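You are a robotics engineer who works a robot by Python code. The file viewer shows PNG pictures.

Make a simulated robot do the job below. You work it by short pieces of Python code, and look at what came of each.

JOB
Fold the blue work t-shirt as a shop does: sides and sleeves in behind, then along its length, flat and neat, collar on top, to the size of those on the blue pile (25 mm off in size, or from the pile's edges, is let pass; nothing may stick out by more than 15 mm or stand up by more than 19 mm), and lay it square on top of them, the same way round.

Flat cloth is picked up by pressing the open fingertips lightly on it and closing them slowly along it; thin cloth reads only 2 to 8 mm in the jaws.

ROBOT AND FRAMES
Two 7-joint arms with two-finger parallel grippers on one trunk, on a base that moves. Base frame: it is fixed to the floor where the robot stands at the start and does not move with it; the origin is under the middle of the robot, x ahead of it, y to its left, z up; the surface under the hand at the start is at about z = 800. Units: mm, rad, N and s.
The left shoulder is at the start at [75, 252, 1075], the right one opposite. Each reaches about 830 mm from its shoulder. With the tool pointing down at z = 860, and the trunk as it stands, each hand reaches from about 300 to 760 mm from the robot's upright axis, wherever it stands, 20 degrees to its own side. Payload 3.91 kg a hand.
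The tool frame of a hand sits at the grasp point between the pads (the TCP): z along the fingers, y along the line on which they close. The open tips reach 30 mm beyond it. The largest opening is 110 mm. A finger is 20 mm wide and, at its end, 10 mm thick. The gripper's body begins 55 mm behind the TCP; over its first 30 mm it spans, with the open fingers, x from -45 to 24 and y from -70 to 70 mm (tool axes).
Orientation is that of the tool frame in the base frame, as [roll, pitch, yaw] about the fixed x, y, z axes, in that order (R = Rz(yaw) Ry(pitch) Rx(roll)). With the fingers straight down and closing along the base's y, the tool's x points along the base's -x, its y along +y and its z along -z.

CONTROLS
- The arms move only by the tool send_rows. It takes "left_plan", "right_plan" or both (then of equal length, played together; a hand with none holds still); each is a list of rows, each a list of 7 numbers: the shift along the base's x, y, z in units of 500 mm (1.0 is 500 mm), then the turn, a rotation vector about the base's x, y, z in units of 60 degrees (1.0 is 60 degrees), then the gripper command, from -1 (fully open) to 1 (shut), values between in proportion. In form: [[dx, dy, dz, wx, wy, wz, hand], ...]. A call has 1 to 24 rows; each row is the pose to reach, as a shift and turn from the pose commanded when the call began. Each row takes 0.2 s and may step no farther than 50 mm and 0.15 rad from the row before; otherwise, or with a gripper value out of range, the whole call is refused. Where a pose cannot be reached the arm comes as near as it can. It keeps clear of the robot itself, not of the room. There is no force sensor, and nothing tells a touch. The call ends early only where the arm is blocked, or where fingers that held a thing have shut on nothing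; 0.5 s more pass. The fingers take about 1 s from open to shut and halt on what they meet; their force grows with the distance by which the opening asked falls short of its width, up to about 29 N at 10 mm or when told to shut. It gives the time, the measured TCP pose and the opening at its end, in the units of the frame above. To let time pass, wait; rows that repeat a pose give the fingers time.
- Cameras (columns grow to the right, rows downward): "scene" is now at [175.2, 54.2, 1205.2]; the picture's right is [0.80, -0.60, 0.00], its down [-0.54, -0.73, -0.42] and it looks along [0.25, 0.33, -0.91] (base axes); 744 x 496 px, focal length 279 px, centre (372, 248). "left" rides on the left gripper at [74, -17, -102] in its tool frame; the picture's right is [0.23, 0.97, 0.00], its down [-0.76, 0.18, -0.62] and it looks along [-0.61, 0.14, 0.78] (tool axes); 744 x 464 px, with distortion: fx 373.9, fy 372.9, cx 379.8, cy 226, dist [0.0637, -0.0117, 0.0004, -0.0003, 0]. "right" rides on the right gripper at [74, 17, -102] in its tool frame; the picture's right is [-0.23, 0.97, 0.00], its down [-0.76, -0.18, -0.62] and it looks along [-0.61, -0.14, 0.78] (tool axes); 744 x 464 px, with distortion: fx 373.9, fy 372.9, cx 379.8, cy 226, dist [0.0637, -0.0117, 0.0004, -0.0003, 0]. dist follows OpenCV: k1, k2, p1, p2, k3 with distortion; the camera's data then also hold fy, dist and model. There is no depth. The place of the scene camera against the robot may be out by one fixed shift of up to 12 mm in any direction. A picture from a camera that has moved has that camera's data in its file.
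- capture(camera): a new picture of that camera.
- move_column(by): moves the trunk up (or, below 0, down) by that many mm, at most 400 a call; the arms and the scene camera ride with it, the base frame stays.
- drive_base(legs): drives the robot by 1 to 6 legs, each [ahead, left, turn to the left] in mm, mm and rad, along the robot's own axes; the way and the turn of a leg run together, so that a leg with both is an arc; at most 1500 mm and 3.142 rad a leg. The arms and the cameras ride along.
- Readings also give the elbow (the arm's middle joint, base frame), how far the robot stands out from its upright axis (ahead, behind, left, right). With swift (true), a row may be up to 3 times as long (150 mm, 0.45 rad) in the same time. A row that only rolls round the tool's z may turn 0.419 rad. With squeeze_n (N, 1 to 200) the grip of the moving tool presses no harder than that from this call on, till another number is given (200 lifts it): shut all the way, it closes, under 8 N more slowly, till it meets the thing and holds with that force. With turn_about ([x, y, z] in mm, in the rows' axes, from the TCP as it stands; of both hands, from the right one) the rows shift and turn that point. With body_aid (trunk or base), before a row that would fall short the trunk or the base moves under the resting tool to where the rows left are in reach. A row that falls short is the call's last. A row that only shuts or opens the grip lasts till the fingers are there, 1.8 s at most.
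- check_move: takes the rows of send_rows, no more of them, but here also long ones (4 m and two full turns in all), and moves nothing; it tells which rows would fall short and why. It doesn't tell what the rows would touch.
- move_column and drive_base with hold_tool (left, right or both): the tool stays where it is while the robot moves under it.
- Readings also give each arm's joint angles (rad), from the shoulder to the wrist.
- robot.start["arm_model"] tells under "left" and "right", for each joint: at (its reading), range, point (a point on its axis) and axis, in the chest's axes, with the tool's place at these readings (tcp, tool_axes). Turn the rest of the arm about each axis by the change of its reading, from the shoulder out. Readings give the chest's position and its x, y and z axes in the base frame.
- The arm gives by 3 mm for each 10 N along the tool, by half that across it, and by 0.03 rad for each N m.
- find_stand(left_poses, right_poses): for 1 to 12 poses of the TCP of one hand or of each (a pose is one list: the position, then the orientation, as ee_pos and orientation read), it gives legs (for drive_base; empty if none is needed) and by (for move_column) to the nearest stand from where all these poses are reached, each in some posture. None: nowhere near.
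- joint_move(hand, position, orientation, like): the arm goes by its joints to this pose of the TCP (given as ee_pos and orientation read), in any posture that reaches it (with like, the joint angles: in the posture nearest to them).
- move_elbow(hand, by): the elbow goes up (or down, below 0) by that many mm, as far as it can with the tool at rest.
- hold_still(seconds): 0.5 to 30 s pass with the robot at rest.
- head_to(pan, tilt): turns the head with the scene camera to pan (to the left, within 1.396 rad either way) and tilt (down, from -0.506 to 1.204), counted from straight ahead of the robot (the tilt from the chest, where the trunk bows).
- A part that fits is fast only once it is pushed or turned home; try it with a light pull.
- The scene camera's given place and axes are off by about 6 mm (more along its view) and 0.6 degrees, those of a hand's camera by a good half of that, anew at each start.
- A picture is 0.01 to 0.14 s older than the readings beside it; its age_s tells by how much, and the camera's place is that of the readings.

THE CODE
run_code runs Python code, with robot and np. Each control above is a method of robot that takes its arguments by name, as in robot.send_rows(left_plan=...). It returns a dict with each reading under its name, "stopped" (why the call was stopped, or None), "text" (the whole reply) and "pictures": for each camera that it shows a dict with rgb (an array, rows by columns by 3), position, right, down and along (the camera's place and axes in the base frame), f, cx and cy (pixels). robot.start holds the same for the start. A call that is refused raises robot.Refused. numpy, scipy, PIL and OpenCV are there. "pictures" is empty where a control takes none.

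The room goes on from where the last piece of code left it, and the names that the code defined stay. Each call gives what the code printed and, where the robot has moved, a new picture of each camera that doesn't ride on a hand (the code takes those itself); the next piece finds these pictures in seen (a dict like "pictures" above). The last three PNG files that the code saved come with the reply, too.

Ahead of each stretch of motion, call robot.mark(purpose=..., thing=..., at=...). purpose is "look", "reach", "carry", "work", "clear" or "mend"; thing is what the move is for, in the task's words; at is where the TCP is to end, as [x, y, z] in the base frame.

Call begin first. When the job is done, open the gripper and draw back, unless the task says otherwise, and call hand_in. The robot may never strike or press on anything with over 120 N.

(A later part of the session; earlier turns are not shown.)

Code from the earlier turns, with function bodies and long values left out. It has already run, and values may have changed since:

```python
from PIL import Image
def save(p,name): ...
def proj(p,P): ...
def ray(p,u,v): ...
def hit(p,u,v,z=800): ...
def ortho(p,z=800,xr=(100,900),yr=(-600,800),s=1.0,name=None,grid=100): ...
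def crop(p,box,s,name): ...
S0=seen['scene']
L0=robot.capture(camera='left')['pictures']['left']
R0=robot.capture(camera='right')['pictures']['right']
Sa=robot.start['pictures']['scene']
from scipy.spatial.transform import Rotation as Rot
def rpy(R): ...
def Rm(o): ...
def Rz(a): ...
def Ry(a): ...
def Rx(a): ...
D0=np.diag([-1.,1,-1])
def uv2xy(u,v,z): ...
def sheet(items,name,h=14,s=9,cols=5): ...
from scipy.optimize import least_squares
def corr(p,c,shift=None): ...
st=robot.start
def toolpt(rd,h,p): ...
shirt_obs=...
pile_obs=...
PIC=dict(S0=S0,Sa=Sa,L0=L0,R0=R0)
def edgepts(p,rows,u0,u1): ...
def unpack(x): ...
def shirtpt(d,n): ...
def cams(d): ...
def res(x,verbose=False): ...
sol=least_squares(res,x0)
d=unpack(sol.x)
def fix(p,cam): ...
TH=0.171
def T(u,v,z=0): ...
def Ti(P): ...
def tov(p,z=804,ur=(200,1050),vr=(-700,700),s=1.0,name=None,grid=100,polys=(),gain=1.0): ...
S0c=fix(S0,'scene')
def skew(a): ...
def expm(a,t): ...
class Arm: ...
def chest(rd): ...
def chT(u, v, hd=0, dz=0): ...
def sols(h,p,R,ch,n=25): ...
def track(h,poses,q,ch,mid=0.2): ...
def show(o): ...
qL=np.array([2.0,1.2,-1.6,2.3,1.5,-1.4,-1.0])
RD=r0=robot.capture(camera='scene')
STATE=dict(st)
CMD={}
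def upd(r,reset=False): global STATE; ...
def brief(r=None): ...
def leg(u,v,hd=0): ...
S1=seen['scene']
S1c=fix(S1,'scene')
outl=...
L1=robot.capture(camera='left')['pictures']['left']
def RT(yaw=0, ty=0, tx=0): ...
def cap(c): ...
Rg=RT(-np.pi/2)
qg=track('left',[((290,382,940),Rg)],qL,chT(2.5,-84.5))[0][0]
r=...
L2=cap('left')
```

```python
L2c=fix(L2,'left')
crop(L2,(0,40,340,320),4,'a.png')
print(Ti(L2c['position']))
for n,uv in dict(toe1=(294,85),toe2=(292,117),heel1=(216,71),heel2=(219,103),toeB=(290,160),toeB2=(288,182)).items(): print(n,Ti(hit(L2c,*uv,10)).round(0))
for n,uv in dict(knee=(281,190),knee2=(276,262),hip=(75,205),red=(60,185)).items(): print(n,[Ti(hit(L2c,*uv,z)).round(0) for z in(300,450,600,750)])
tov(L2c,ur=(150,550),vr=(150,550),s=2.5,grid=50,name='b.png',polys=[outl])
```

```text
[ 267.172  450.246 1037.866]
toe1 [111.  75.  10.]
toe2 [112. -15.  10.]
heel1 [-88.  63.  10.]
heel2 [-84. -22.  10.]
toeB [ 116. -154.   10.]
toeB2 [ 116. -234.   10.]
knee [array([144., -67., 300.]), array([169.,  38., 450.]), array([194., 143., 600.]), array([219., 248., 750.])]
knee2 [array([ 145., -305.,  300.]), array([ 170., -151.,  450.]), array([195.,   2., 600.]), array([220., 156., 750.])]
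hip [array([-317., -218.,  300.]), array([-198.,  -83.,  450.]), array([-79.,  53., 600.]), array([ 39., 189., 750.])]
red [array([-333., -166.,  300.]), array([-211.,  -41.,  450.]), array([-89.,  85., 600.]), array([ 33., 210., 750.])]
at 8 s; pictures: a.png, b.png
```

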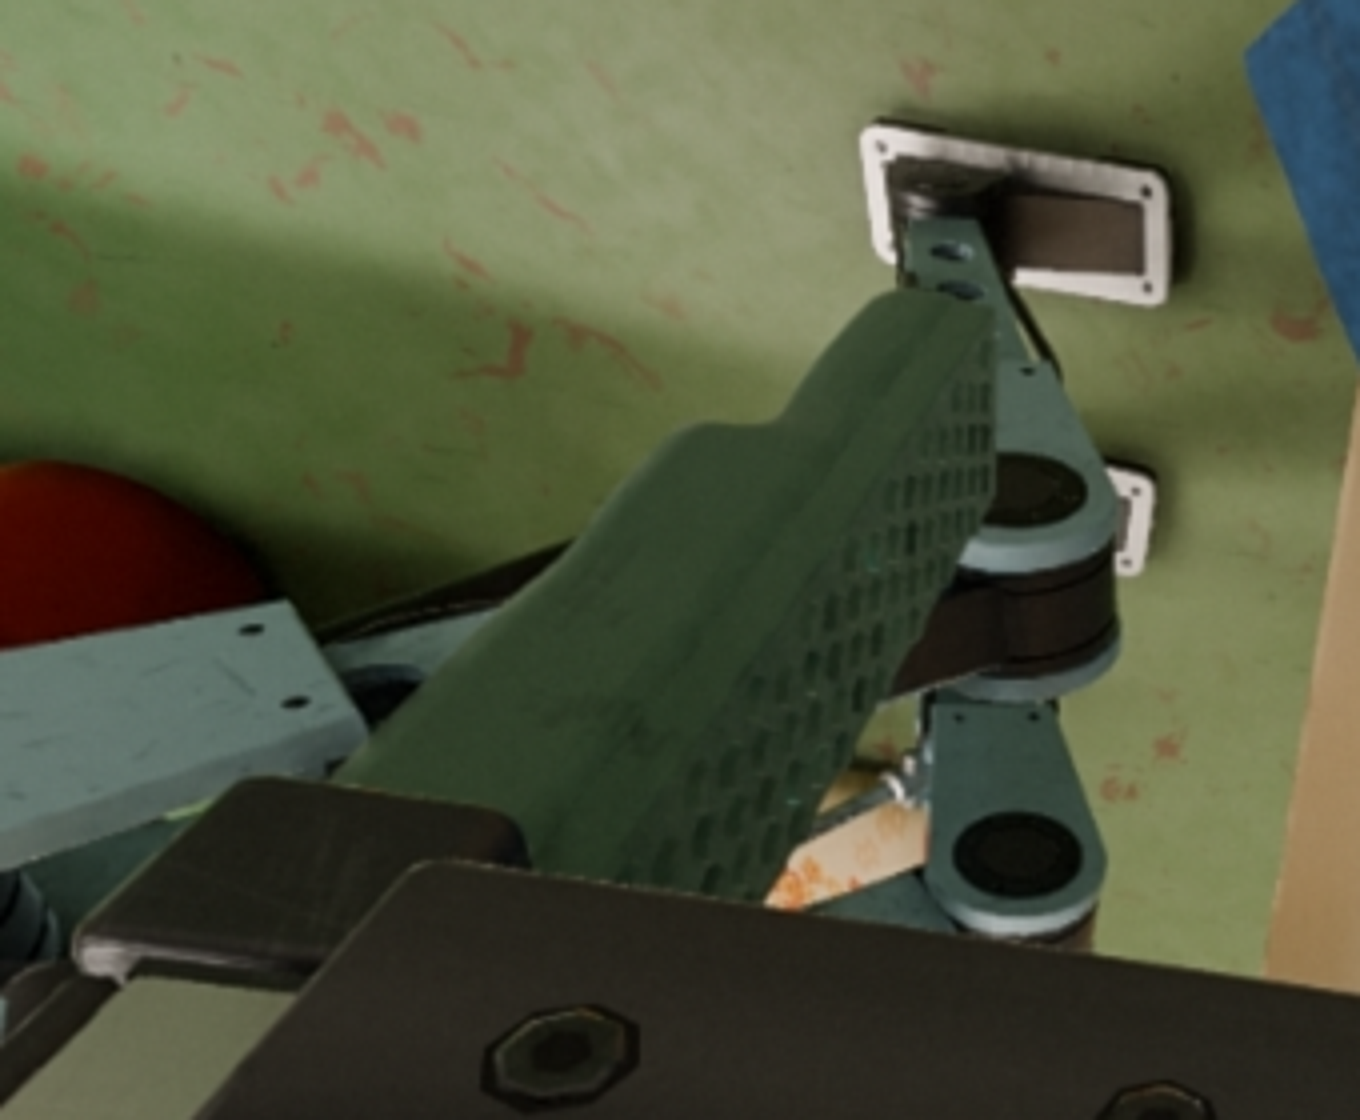

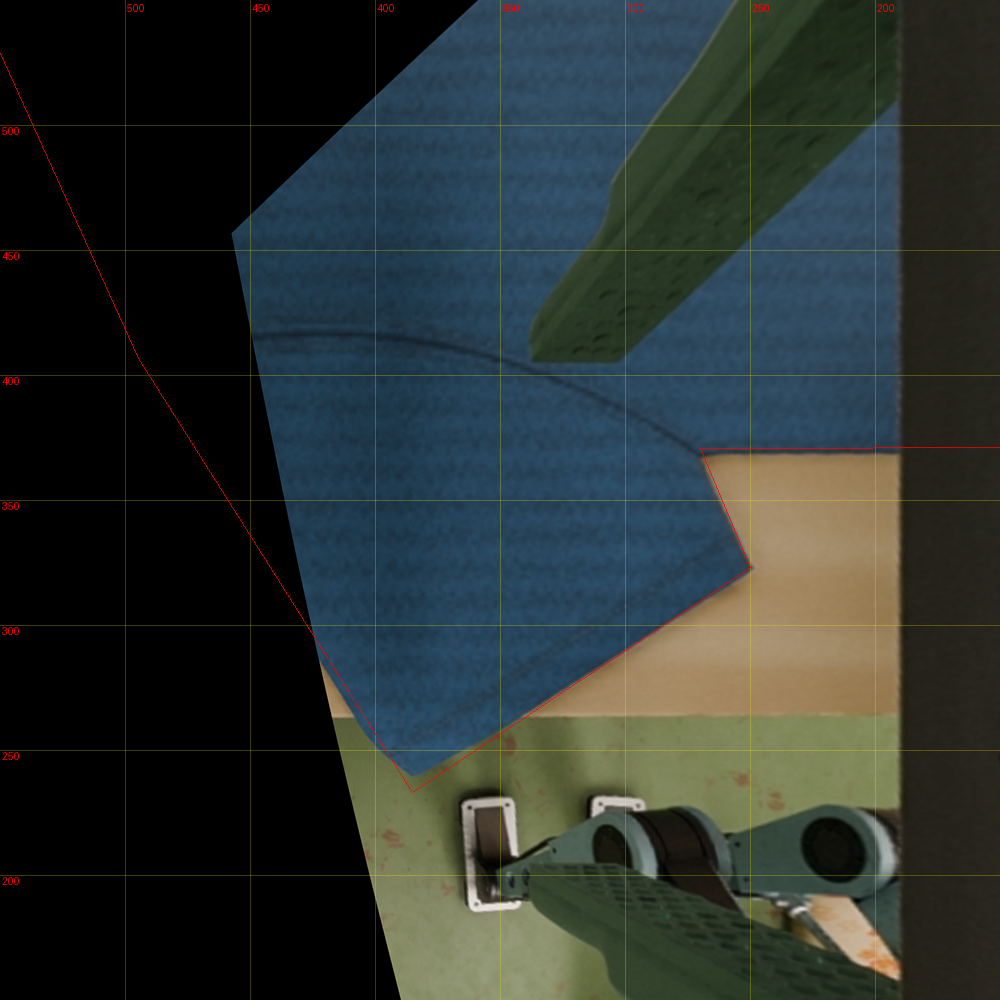

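```python
from scipy.spatial.transform import Slerp
def g_of(w): return float(np.clip(1-2*w/110,-1,1))
def cur(h): return Ti(CMD[h][0]),Rz(-TH)@CMD[h][1],CMD[h][2]
def mkrows(h,seq):
    p0,R0_,_=CMD[h]; rows=[]
    for p,R,g in seq:
        rows.append([float(a) for a in np.r_[(T(*p)-p0)/500,Rot.from_matrix(Rz(TH)@R@R0_.T).as_rotvec()/(np.pi/3),g]])
    return rows
def send(left=None,right=None,check=False,quiet=False,**kw):
    pl={}
    for h,s in(('left',left),('right',right)):
        if s is not None: pl[h+'_plan']=mkrows(h,s)
    if check:
        t=robot.check_move(**pl)['text']; print(t); return t
    r=robot.send_rows(**pl,**kw); upd(r)
    for h,s in(('left',left),('right',right)):
        if s is not None:
            if r['stopped'] or 'short' in r['text']: CMD[h]=[np.array(r[h+'_ee_pos']),Rm(r[h+'_orientation']),s[-1][2]]
            else: CMD[h]=[T(*s[-1][0]),Rz(TH)@s[-1][1],s[-1][2]]
    if r['stopped'] or 'short' in r['text']: print('!!',r['text'])
    if not quiet: brief()
    return r
def ease(n,k=0.6):
    t=np.arange(1,n+1)/n; return (1-k)*t+k*(0.5-0.5*np.cos(np.pi*t))
def line(h,p,R=None,g=None,n=8,via=None,k=0.5,start=None):
    p0,R0_,g0=start or cur(h); R=R0_ if R is None else R; g=g0 if g is None else g
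    p=np.array(p,float); rv=Rot.from_matrix(R@R0_.T).as_rotvec(); out=[]
    for s in ease(n,k):
        q=p0+(p-p0)*s if via is None else (1-s)**2*p0+2*s*(1-s)*np.array(via,float)+s*s*p
        out.append((q,Rot.from_rotvec(rv*s).as_matrix()@R0_,g0+(g-g0)*s))
    return out
robot.mark(purpose="reach",thing="near hem corner of the blue t-shirt",at=list(T(390,-125,833)))
sq=line('right',(420,-85,1000),Rg,n=13,k=0.3)
send(right=sq,check=True)
r=send(right=sq)
R2=cap('right'); st3=dict(STATE); save(R2,'a.png')
def tri(obs):
    A=np.zeros((3,3)); b=np.zeros(3)
    for p,u,v in obs:
        dd=ray(p,u,v); M=np.eye(3)-np.outer(dd,dd); A+=M; b+=M@p['position']
    X=np.linalg.solve(A,b); return Ti(X).round(1),[ (proj(p,X)-[u,v]).round(1) for p,u,v in obs]
print('bin',tri([(S0c,281,396),(S1c,288,364)]))
print('left leg foot',Ti(hit(S1c,215,370,0)),'right leg foot',Ti(hit(S1c,530,460,0)),Ti(hit(S0c,524,398,0)))
```

```text
every row is in reach
t 11.2 stopped None base [  2.5 -84.5] 0.002 chest [78.3, -72.3, 1086.7]
  left [289.6 381.5 939.7] rot [ 0.001  0.002 -1.571] w 109.9 q [1.904, 1.901, -1.204, 2.347, 1.733, -1.641, -1.108] elb [   3.  491. 1104.]
  right [ 419.7  -84.  1000.1] rot [ 0.004 -0.004 -1.573] w 109.9 q [2.473, 0.26, -1.602, 1.843, -1.229, 1.538, 0.007] elb [ 392. -392. 1190.]
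bin (array([306.2, 235. , 240.1]), [array([ 0.1, -1.2]), array([-0.4,  1. ])])
left leg foot [221.375 575.034   0.   ] right leg foot [ 304.443 -630.518    0.   ] [ 301.217 -630.188    0.   ]
at 11 s; pictures: scene, a.png
```

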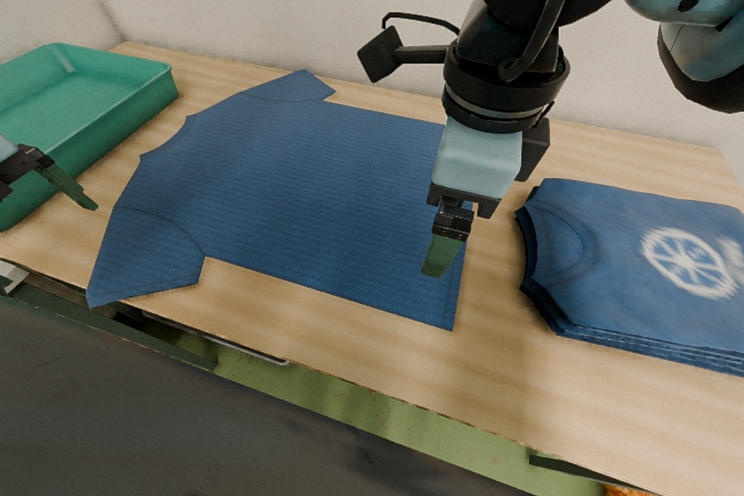

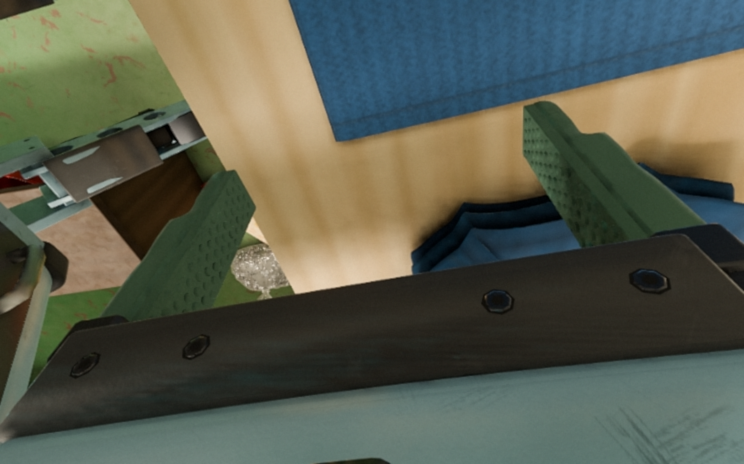

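```python
R2c=fix(R2,'right'); print(Ti(R2c['position']))
for n,uv in dict(tr1=(66,262),tr2=(43,245),tr3=(50,290),tr4=(5,205),tr5=(20,375),thigh=(48,165),thigh2=(150,150)).items(): print(n,[Ti(hit(R2c,*uv,z)).round(0) for z in(550,700,750,800,850,900)])
crop(R2,(0,0,300,464),3,'a.png')
sheet([(R2,336,141,'nhem'),(R2,463,204,'ncb'),(R2,470,229,'nct'),(R2,412,251,'nshb'),(R2,640,165,'fcb'),(L2,393,247,'nlow'),(L2,452,239,'narm'),(S1,453,331,'nhem'),(S1,484,132,'fhem'),(S1,205,256,'narm'),(S1,199,282,'nlow'),(S1,139,154,'ncol'),(S1,187,115,'fcol'),(S1,335,91,'flow'),(S1,324,101,'farm'),(S1,679,263,'logo'),(S1,520,288,'ncb'),(S1,532,278,'nct'),(S1,557,335,'nshb'),(S1,523,205,'fct')],'b.png')
```

```text
[ 436.818  -12.619 1100.932]
tr1 [array([-273., -385.,  550.]), array([ -80., -283.,  700.]), array([ -15., -250.,  750.]), array([  49., -216.,  800.]), array([ 114., -182.,  850.]), array([ 178., -148.,  900.])]
tr2 [array([-280., -337.,  550.]), array([ -85., -249.,  700.]), array([ -20., -219.,  750.]), array([  45., -190.,  800.]), array([ 110., -160.,  850.]), array([ 175., -131.,  900.])]
tr3 [array([-359., -445.,  550.]), array([-143., -328.,  700.]), array([ -70., -288.,  750.]), array([   2., -249.,  800.]), array([  74., -210.,  850.]), array([ 146., -170.,  900.])]
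tr4 [array([-270., -246.,  550.]), array([ -78., -182.,  700.]), array([ -14., -161.,  750.]), array([  50., -140.,  800.]), array([ 115., -119.,  850.]), array([179., -98., 900.])]
tr5 [array([-657., -697.,  550.]), array([-359., -511.,  700.]), array([-260., -449.,  750.]), array([-161., -387.,  800.]), array([ -61., -324.,  850.]), array([  38., -262.,  900.])]
thigh [array([-145., -195.,  550.]), array([  13., -145.,  700.]), array([  66., -129.,  750.]), array([ 119., -112.,  800.]), array([172., -96., 850.]), array([225., -79., 900.])]
thigh2 [array([  23., -206.,  550.]), array([ 136., -153.,  700.]), array([ 173., -136.,  750.]), array([ 211., -118.,  800.]), array([ 248., -101.,  850.]), array([286., -83., 900.])]
at 11 s; pictures: a.png, b.png
```

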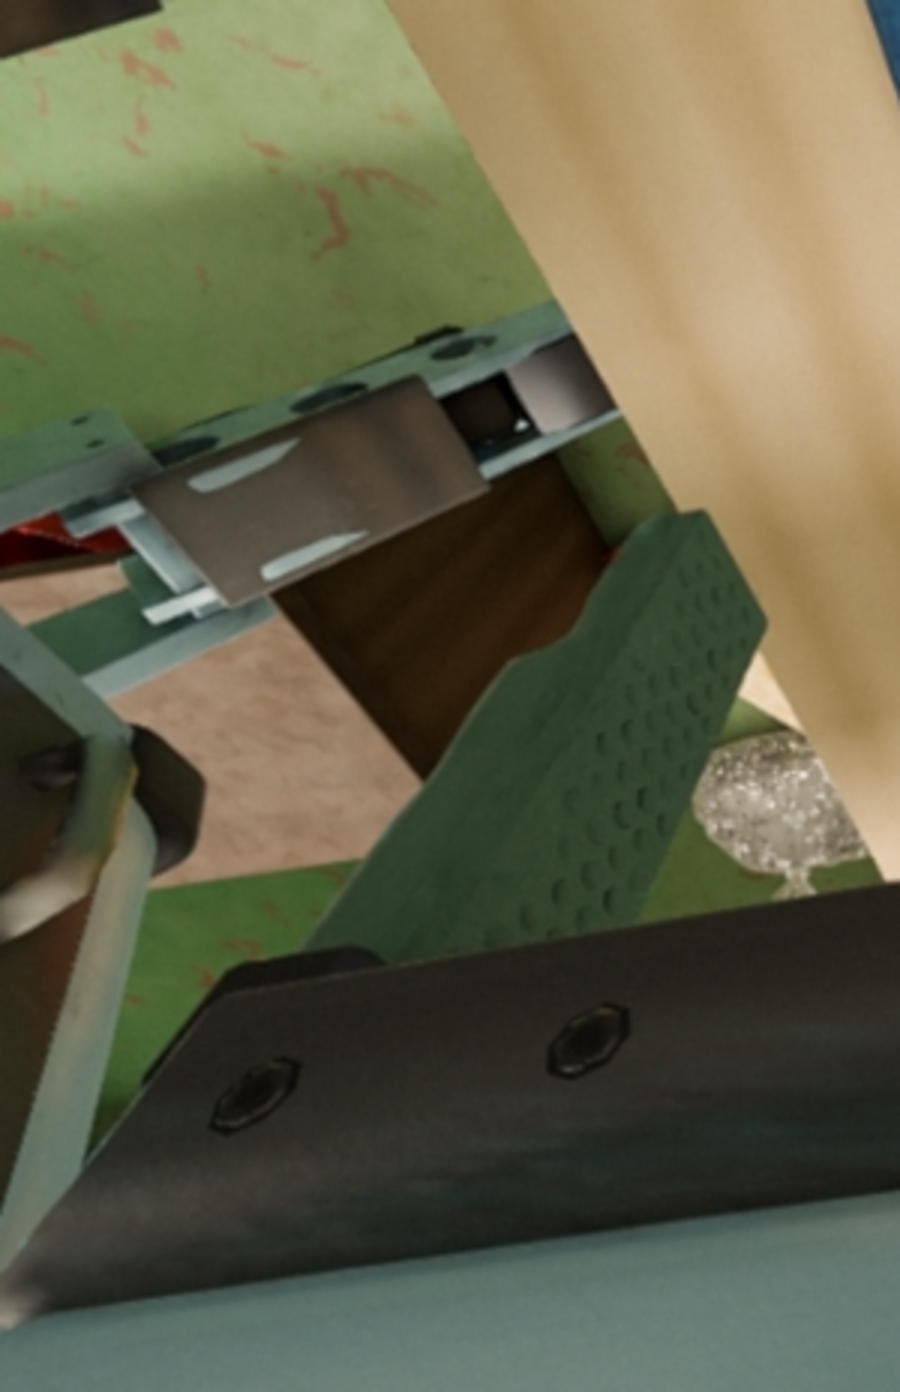

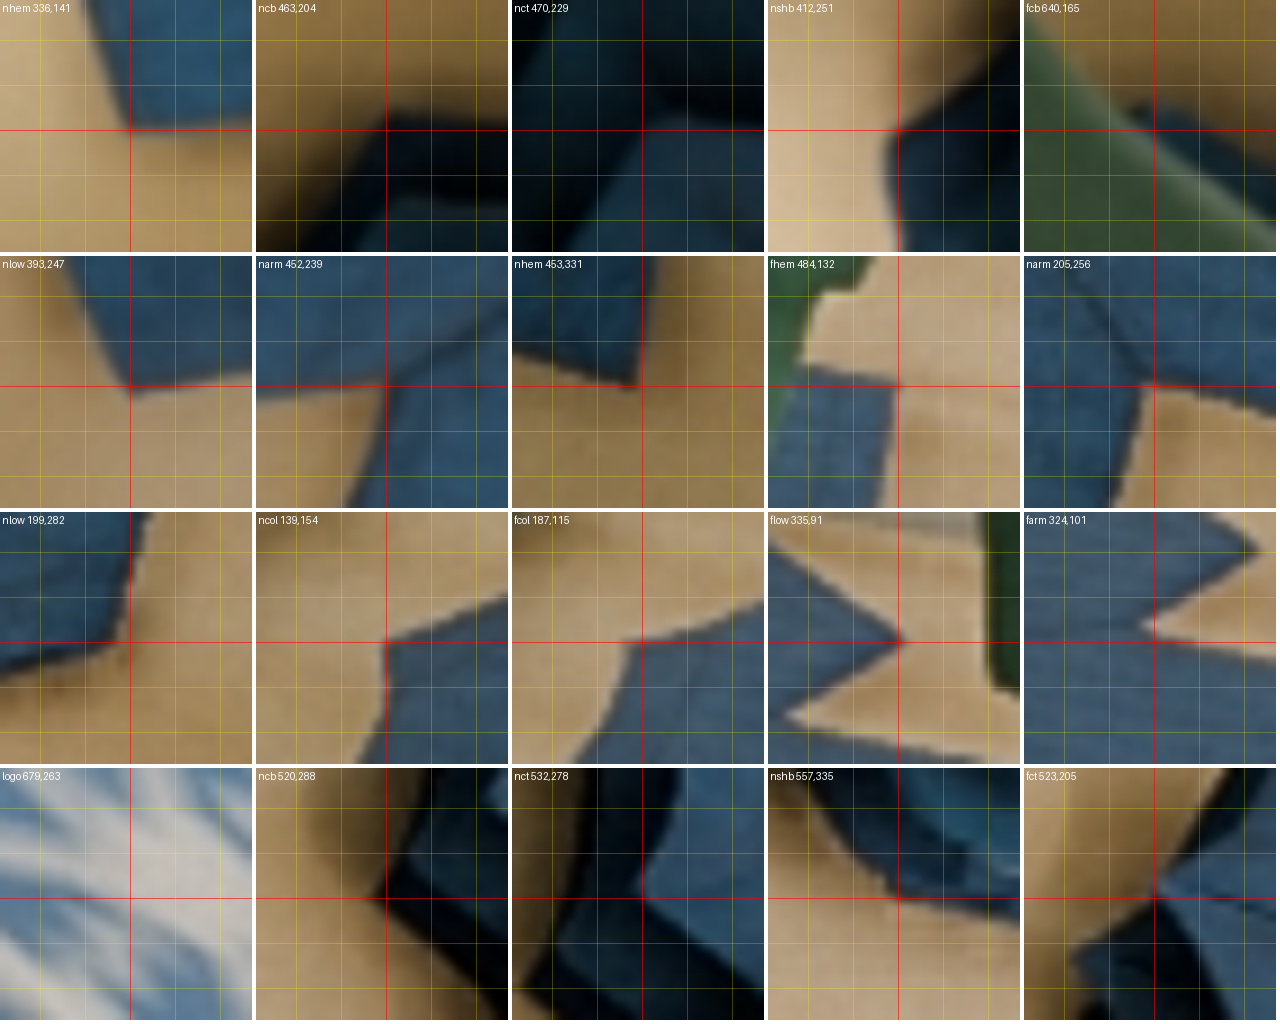

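```python
PIC.update(S1=S1,L2=L2,R2=R2)
shirt_obs['S1']=dict(nhem=(452.4,331.3),fhem=(484.3,131.5),narm=(203.8,255.4),nlow=(197.6,282.2),ncol=(138.6,153.9),fcol=(185.4,115),flow=(335.6,90.8),farm=(322.3,99.2))
shirt_obs['L2']=dict(nlow=(393.2,248.2),narm=(452.2,238.5)); shirt_obs['R2']=dict(nhem=(335.7,141.4))
pile_obs['S1']=dict(ncb=(518.4,288),nct=(531.3,277.7),fct=(523,203.7),logo=(685,259.5)); pile_obs['R2']=dict(ncb=(463,201.6),nct=(470.7,227.3))
def cams(d):
    C=dict(S0=corr(S0,d['cs'],d['shift']),Sa=corr(Sa,d['cs']+np.r_[0,0,0,d['dh'],0],d['shift']),S1=corr(S1,d['cs']+np.r_[0,0,0,X2[:2],0],d['shift']+np.r_[X2[2:4],0]),L0=corr(L0,d['cl'],d['tl']),R0=corr(R0,d['cr'],d['tr']))
    C['L2']=corr(L2,d['cl']+np.r_[0,0,0,X2[4:7]],d['tl']+X2[7:10]); C['R2']=corr(R2,d['cr']+np.r_[0,0,0,X2[10:13]],d['tr']+X2[13:16])
    return C
def res2(x,verbose=False):
    global X2; X2=x[64:]
    return np.r_[res(x[:64],verbose),X2/np.array([.002,.002,1,1,.003,.003,.003,1.5,1.5,1.5,.003,.003,.003,1.5,1.5,1.5])]
sol2=least_squares(res2,np.r_[sol.x,np.zeros(16)]); d=unpack(sol2.x[:64]); res2(sol2.x)
cov=np.linalg.inv(sol2.jac.T@sol2.jac)
for k in d: print(k,d[k])
print(X2,sol2.cost)
for nm,i,j in(('left',61,64+9),('right',58,64+15)):
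    w=np.zeros(80); w[21]=1; w[i]=-1; w[j]=-1; print(nm,'table z in told tool coordinates',w@sol2.x,np.sqrt(w@cov@w))
CAL=d
for n in ['nhem','fhem','narm','farm','nlow','flow','nsh','fsh','ncol','fcol']: print(n,Ti(shirtpt(d,n)).round(0))
```

```text
cs [ 1.997  1.021  8.035 -0.001  0.009 -0.01 ]
cl [-3.847  0.203  4.255  0.004 -0.007  0.002]
cr [ 0.735  0.714  3.926 -0.005  0.002  0.001]
shift [ 2.908 -1.463 -3.89 ]
zt 803.0560866635888
c [631.789 -36.204]
th 0.1710683499531189
sp [[ 75.8   698.536]
 [210.632 637.468]
 [293.256 393.017]
 [247.889 413.288]
 [246.038   0.   ]]
pp [[ 455.745 -212.477  803.486]
 [ 502.559 -148.018  805.334]
 [ 502.532 -149.736  843.798]
 [ 639.79  -108.578  845.714]
 [ 456.309 -211.669  849.747]
 [ 631.076 -345.848  851.778]
 [ 707.848 -128.154  858.14 ]]
tr [0.26  1.586 0.113]
tl [-0.987 -1.22   0.775]
dh [0.001 0.001]
[-0.001  0.    -0.591 -0.118 -0.     0.001  0.001  0.466  0.386  0.583  0.     0.     0.001  0.169  0.308 -0.043] 32.98632650788404
left table z in told tool coordinates 801.6983617385528 2.410764684886862
right table z in told tool coordinates 802.9863792771745 2.1146933486344204
nhem [ 370. -143.  805.]
fhem [ 862. -143.  805.]
narm [368. 270. 805.]
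farm [864. 270. 805.]
nlow [323. 250. 805.]
flow [910. 250. 805.]
nsh [406. 494. 805.]
fsh [827. 494. 805.]
ncol [541. 555. 805.]
fcol [692. 555. 805.]
at 11 s; pictures: none, as the robot has not moved
```

```python
robot.mark(purpose="reach",thing="near sleeve and near hem corner of the blue t-shirt",at=list(T(298,382,832)))
r=send(left=line('left',(298,382,842),Rg,g_of(46),n=7),right=line('right',(400,-124,842),Rg,g_of(46),n=7,via=(402,-122,920)))
L3=cap('left');R3=cap('right'); st4=dict(STATE)
def both(a,b,name):
    Image.fromarray(np.hstack([a['rgb'],b['rgb']])).save(name)
both(L3,R3,'a.png')
```

```text
t 13.2 stopped None base [  2.5 -84.5] 0.002 chest [78.6, -72.2, 1084.2]
  left [298.3 382.2 842.2] rot [ 0.     0.003 -1.571] w 46.2 q [1.794, 1.859, -1.457, 2.332, 1.497, -1.363, -1.089] elb [  19.  495. 1098.]
  right [ 399.6 -123.2  841.5] rot [ 0.003 -0.003 -1.575] w 46.2 q [2.257, 0.349, -1.841, 2.054, -1.566, 1.314, 0.122] elb [ 404. -422. 1109.]
at 13 s; pictures: scene, a.png
```

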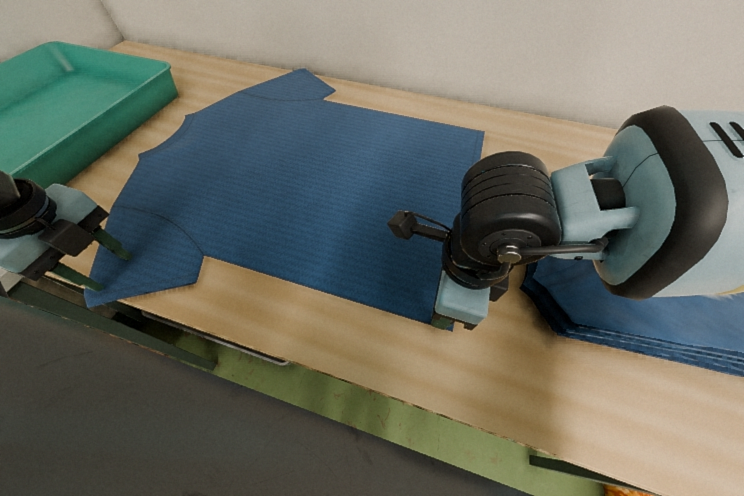

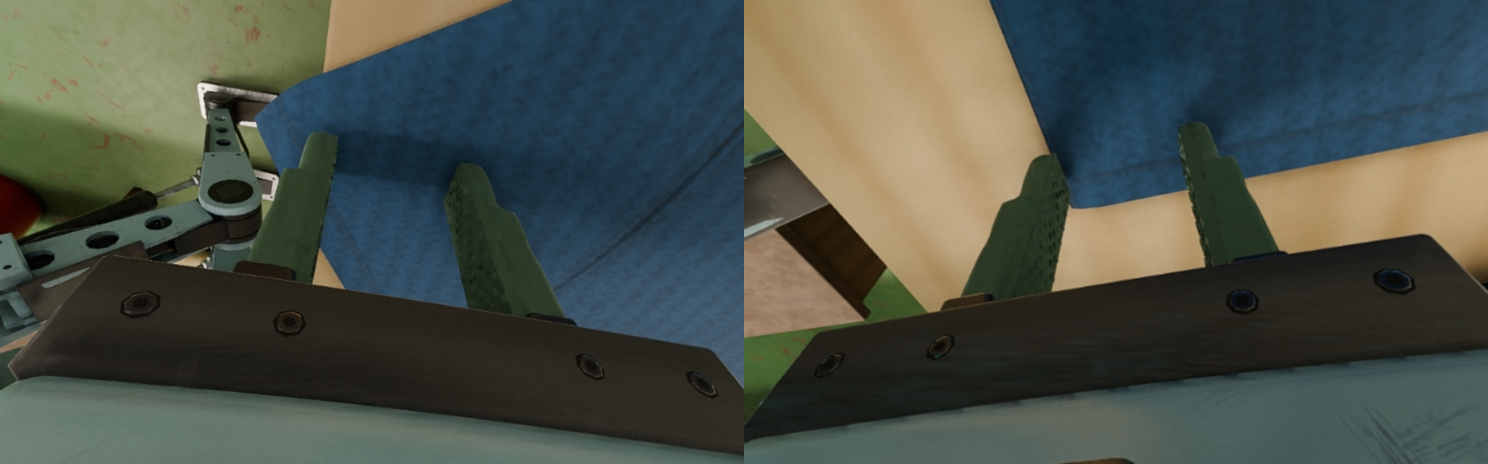

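```python
crop(R3,(220,60,560,290),4,'a.png'); crop(L3,(220,40,560,290),4,'b.png')
R3c=fix(R3,'right');L3c=fix(L3,'left')
for p,hh in((R3c,'right'),(L3c,'left')):
    print([proj(p,toolpt(STATE,hh,(x,y,30))+CAL['t'+hh[0]]).round(0) for x in(10,-10) for y in(-23,23)])
tov(R3c,z=805,ur=(330,480),vr=(-190,-50),s=6,grid=10,name='c.png',polys=[[Ti(shirtpt(d,n)) for n in('narm','nhem','fhem')]])
```

```text
[array([313., 153.]), array([432., 127.]), array([329., 195.]), array([438., 173.])]
[array([341., 133.]), array([460., 158.]), array([333., 179.]), array([443., 200.])]
at 13 s; pictures: a.png, b.png, c.png
```

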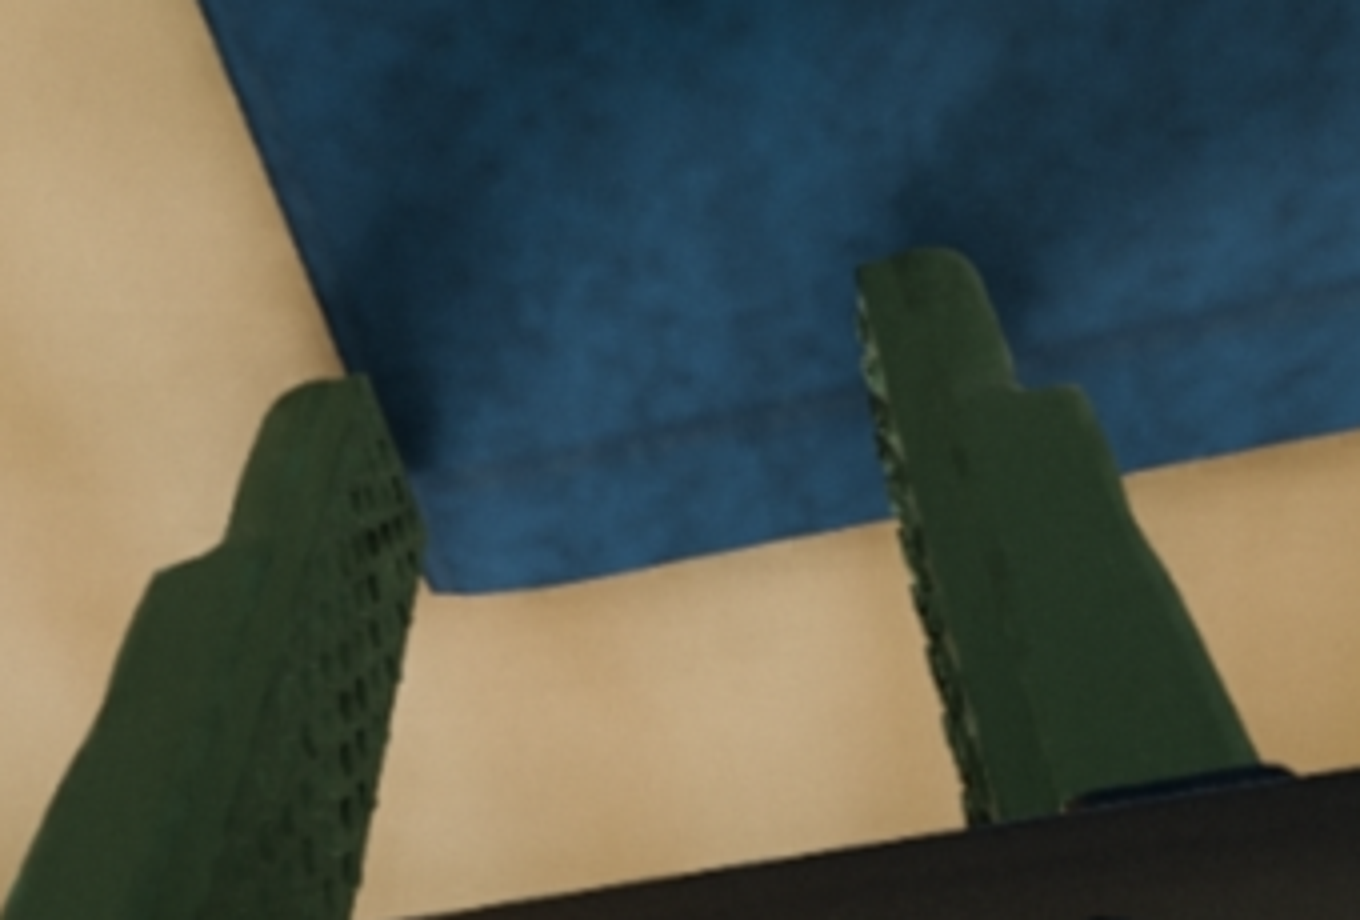

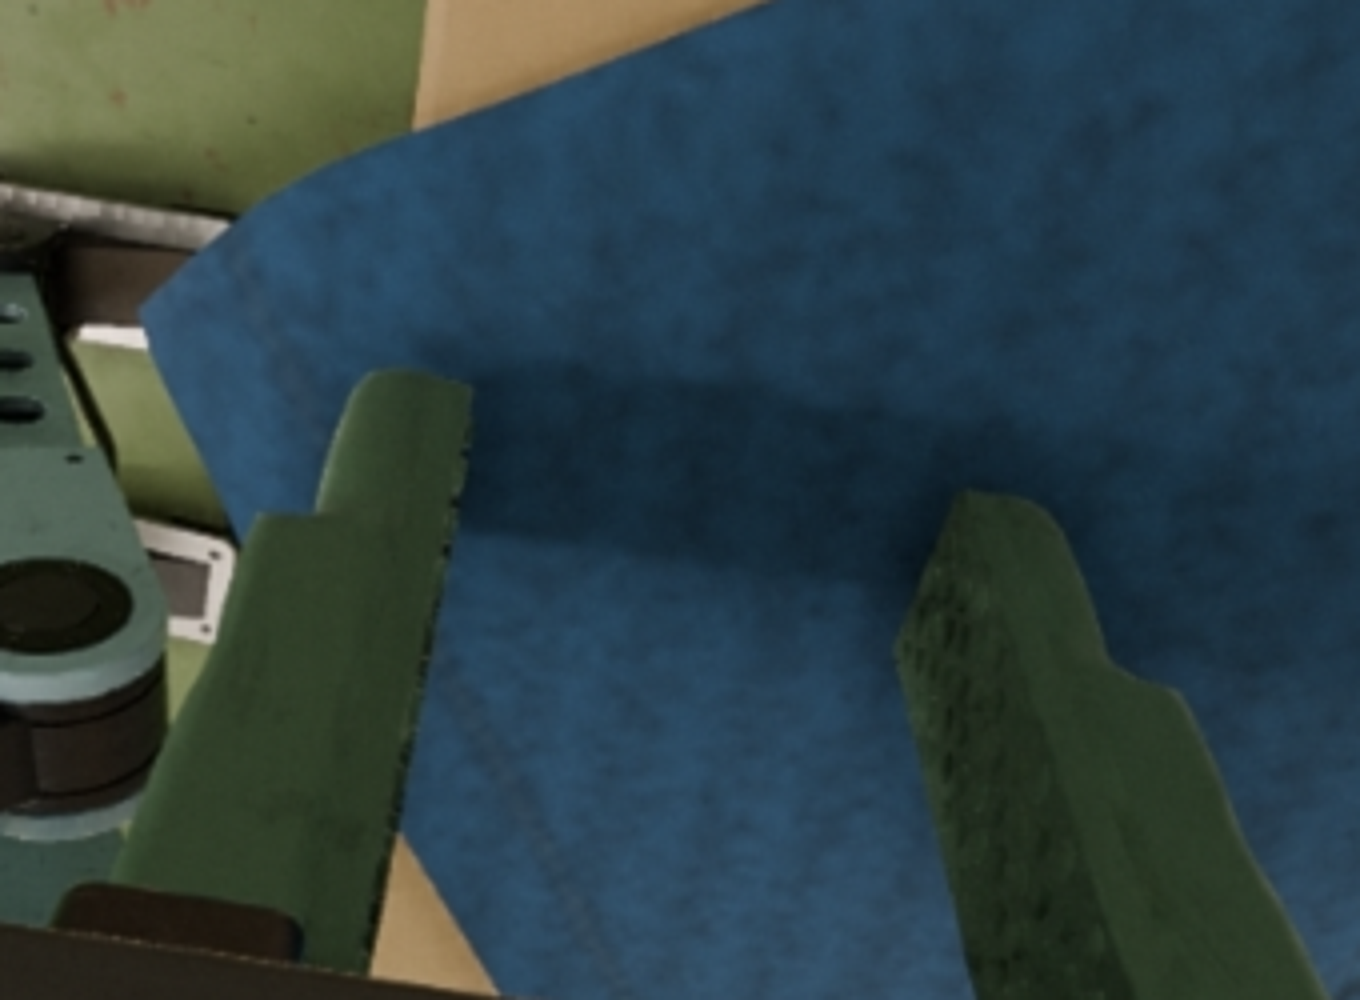

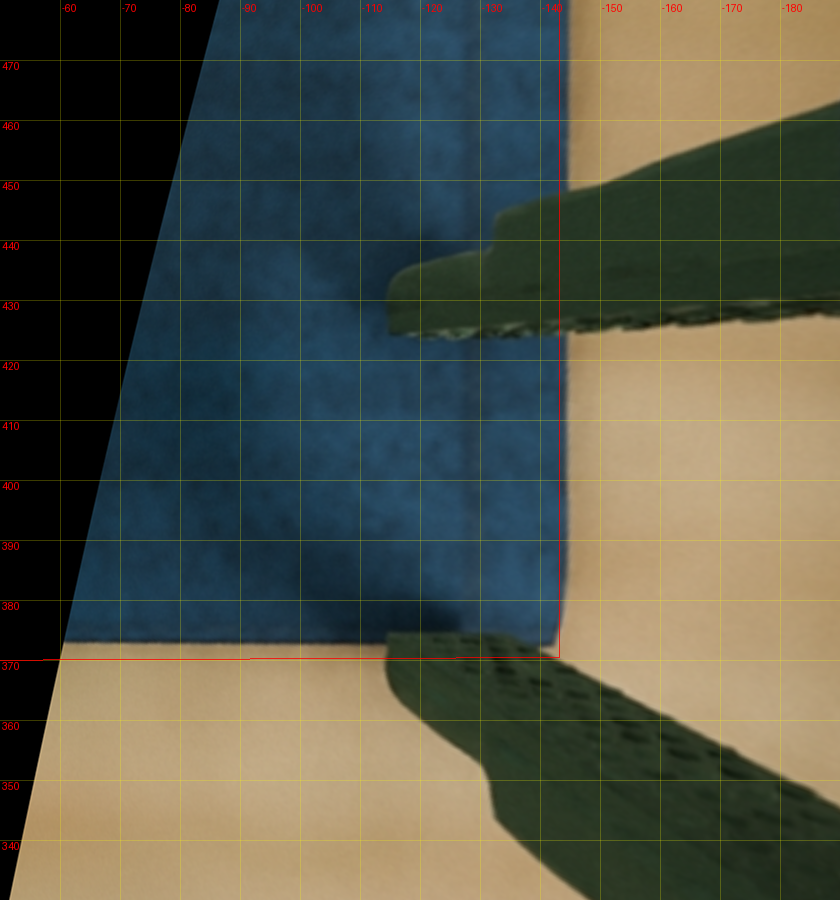

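```python
r=send(left=line('left',(298,382,831),n=3),right=line('right',(403,-124,831),n=3))
L4=cap('left');R4=cap('right')
def two(a,b,name,box=(220,40,560,290),s=2):
    Image.fromarray(np.hstack([np.array(Image.fromarray(p['rgb']).crop(box).resize(((box[2]-box[0])*s,(box[3]-box[1])*s),Image.BICUBIC)) for p in(a,b)])).save(name)
two(L4,R4,'a.png')
```

```text
t 14.0 stopped None base [  2.4 -84.4] 0.002 chest [77.9, -72.9, 1084.4]
  left [298.5 382.5 835.4] rot [ 0.006  0.    -1.571] w 46.2 q [1.778, 1.854, -1.471, 2.327, 1.477, -1.337, -1.084] elb [  21.  495. 1098.]
  right [ 402.3 -123.8  833. ] rot [ 0.006 -0.003 -1.575] w 46.2 q [2.239, 0.347, -1.854, 2.04, -1.585, 1.306, 0.115] elb [ 405. -421. 1104.]
at 14 s; pictures: scene, a.png
```

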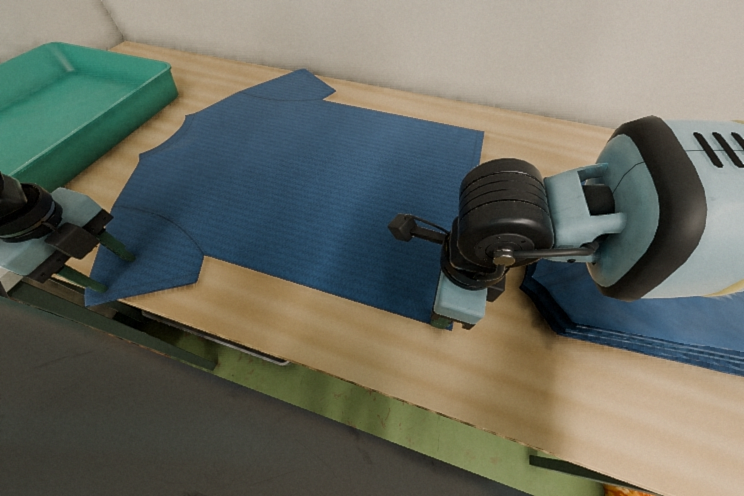

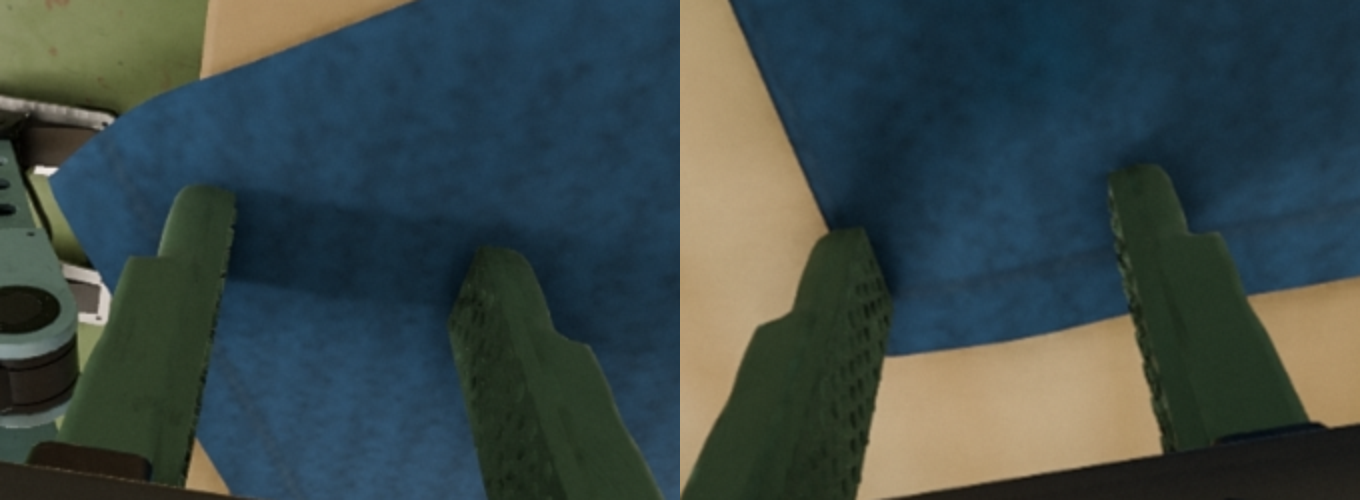

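```python
def pinch(h,shift,w0,z=None,n=8,w1=8):
    p0,R,_=cur(h); out=[]; sh=np.array([*shift,0.])
    for i in range(1,n+1):
        s=i/n; p=p0+sh*s
        if z is not None: p[2]=z
        out.append((p,R,g_of(w0+(w1-w0)*s)))
    out.append((p,R,1.0)); return out
robot.mark(purpose="work",thing="pinch the near sleeve and hem corner of the blue t-shirt",at=list(T(317,382,833)))
r=send(left=pinch('left',(19,0),46,z=833),right=pinch('right',(19,0),46,z=831))
L5=cap('left');R5=cap('right'); two(L5,R5,'a.png')
```

```text
t 16.5 stopped None base [  2.5 -84.5] 0.002 chest [78.2, -72.7, 1084.2]
  left [317.  382.2 835.8] rot [-0.    -0.008 -1.573] w 3.8 q [1.778, 1.798, -1.45, 2.279, 1.491, -1.351, -1.082] elb [  37.  498. 1093.]
  right [ 421.4 -123.   833.3] rot [ 0.005 -0.    -1.576] w 4.2 q [2.232, 0.347, -1.847, 1.976, -1.571, 1.311, 0.054] elb [ 405. -421. 1102.]
at 17 s; pictures: scene, a.png
```

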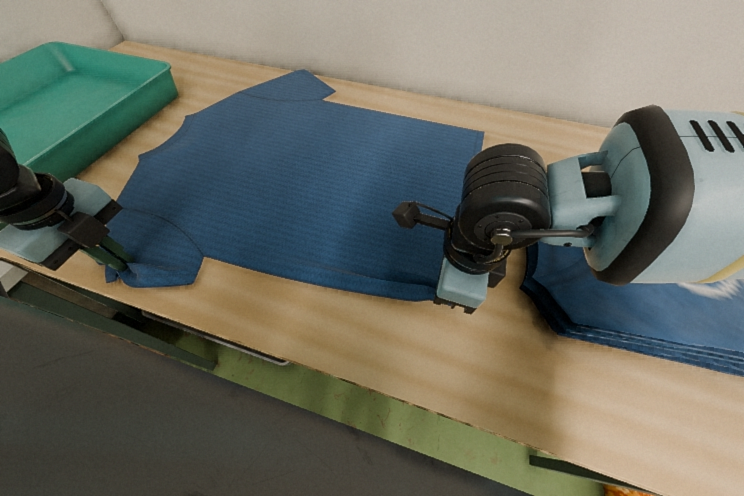

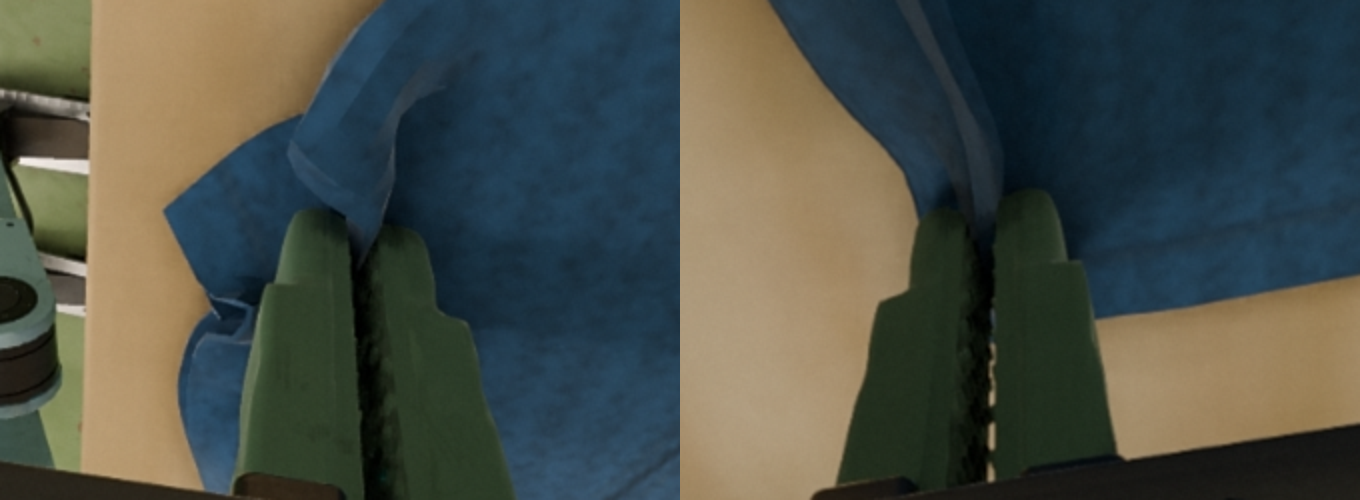

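```python
def tip2tcp(p,R): return np.array(p,float)-30*R[:,2]
def arc(uf,rad,v,a0,a1,n,yaw,t0,t1,g=1.0,z0=805,sgn=1,zend=0,sag=0.13,k=0.5):
    out=[]
    for s in ease(n,k):
        a=a0+(a1-a0)*s; rr=rad*(1-sag*np.sin(2*a)**2-0.04*np.sin(a)**2)
        R=RT(yaw,ty=t0+(t1-t0)*s)
        out.append((tip2tcp((uf-sgn*rr*np.cos(a),v,z0+rr*np.sin(a)+zend*a/np.pi),R),R,g))
    return out
UF=477.5
l1=arc(UF,160,382,0,np.pi/2,10,-np.pi/2,0,0.40); r1=arc(UF,56,-124,0,np.pi/2,10,-np.pi/2,0,0.40)
l2=arc(UF,148,382,np.pi/2,np.pi,10,-np.pi/2,0.4,0.78,zend=14); r2=arc(UF,46,-124,np.pi/2,np.pi,10,-np.pi/2,0.4,0.78,zend=14)
send(left=l1,right=r1,check=True)
for h,a,b in(('left',l1,l2),('right',r1,r2)):
    o=track(h,[x[:2] for x in a[2::3]+a[-1:]],STATE[h+'_joint angles'],chT(2.5,-84.5)); show(o); q=o[-1][0]
    print(' drive')
    for s in(0.33,.66,1): 
        o=track(h,[a[-1][:2]],q,chT(2.5+s*160,-84.5+s*200)); show(o); q=o[-1][0]
    print(' down')
    show(track(h,[x[:2] for x in b[3::3]],q,chT(162,115)))
```

```text
every row is in reach
    [ 1.77  1.65 -1.22  2.14  1.64 -1.65 -1.08] 0.0 0.0 elbow [  78.  502. 1085.]
    [ 2.09  1.37 -1.36  1.82  1.73 -1.97 -1.08] 0.0 0.0 elbow [ 171.  487. 1079.]
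    [ 2.55  1.09 -1.93  1.43  1.88 -1.98 -1.23] 0.0 0.0 elbow [ 242.  449. 1141.]
    [ 2.55  1.02 -1.98  1.33  1.91 -1.98 -1.27] 0.0 0.0 elbow [ 259.  436. 1148.]
 drive
    [ 2.51  1.12 -1.83  1.7   1.98 -1.98 -0.95] 0.0 0.0 elbow [ 288.  520. 1134.]
    [ 2.43  1.14 -1.68  1.98  2.08 -1.93 -0.65] 0.0 0.0 elbow [ 338.  590. 1123.]
    [ 2.38  1.08 -1.58  2.22  2.18 -1.83 -0.36] 0.0 0.0 elbow [ 411.  648. 1122.]
 down
    [ 2.28  0.92 -1.68  1.87  2.12 -1.87 -0.56] 0.0 0.0 elbow [ 457.  614. 1109.]
    [ 2.19  0.73 -1.79  1.5   2.11 -1.91 -0.78] 0.0 0.0 elbow [ 501.  568. 1088.]
    [ 2.09  0.61 -1.84  1.24  2.1  -1.93 -0.92] 0.0 0.0 elbow [ 524.  533. 1058.]
    [ 2.19  0.35 -1.75  1.85 -1.44  1.42 -0.1 ] 0.0 0.0 elbow [ 397. -424. 1093.]
    [ 2.18  0.32 -1.7   1.64 -1.27  1.52 -0.27] 0.0 0.0 elbow [ 400. -412. 1092.]
    [ 2.19  0.26 -1.71  1.43 -1.14  1.61 -0.42] 0.0 0.0 elbow [ 404. -392. 1094.]
    [ 2.2   0.24 -1.73  1.37 -1.11  1.63 -0.46] 0.0 0.0 elbow [ 404. -386. 1096.]
 drive
    [ 2.21  0.49 -1.73  1.74 -1.13  1.58 -0.36] 0.0 0.0 elbow [ 434. -402. 1099.]
    [ 2.21  0.74 -1.72  2.02 -1.17  1.58 -0.32] 0.0 0.0 elbow [ 445. -407. 1095.]
    [ 2.18  1.02 -1.69  2.26 -1.21  1.63 -0.34] 0.0 0.0 elbow [ 435. -404. 1085.]
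 down
    [ 2.14  0.93 -1.72  2.06 -1.13  1.68 -0.44] 0.0 0.0 elbow [ 456. -387. 1075.]
    [ 2.11  0.85 -1.78  1.87 -1.06  1.73 -0.55] 0.0 0.0 elbow [ 476. -367. 1068.]
    [ 2.09  0.79 -1.83  1.76 -1.01  1.76 -0.62] 0.0 0.0 elbow [ 489. -353. 1060.]
at 17 s; pictures: scene
```

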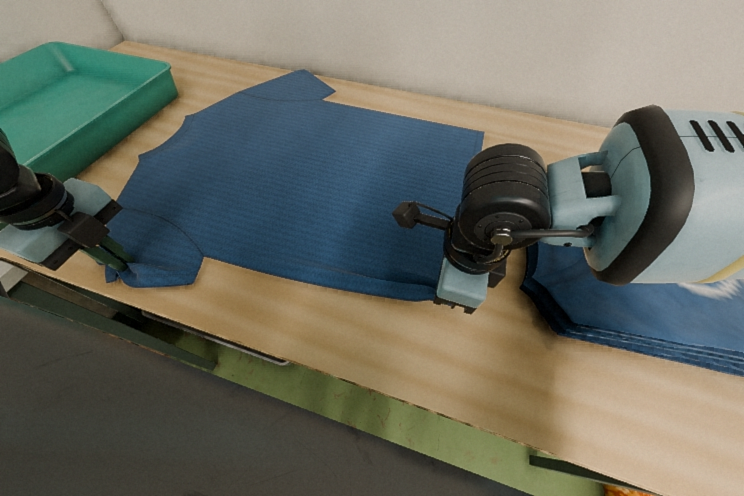

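```python
l1=arc(UF,160,382,0,np.pi/2,10,-np.pi/2,0,0.25); r1=arc(UF,56,-124,0,np.pi/2,10,-np.pi/2,0,0.35)
robot.mark(purpose="work",thing="fold the near side and sleeve of the blue t-shirt in",at=list(T(645,382,840)))
r=send(left=l1,right=r1)
L6=cap('left');R6=cap('right'); both(L6,R6,'a.png')
```

```text
t 19.1 stopped None base [  2.5 -84.5] 0.002 chest [78.6, -72.3, 1085.1]
  left [485.4 382.8 988.6] rot [-0.199  0.193 -1.557] w 3.8 q [2.311, 1.148, -1.538, 1.497, 1.735, -2.012, -1.18] elb [ 241.  460. 1107.]
  right [ 487.5 -123.4  887.1] rot [-0.275  0.271 -1.558] w 3.8 q [2.213, 0.269, -1.73, 1.468, -1.147, 1.583, -0.396] elb [ 410. -396. 1100.]
at 19 s; pictures: scene, a.png
```

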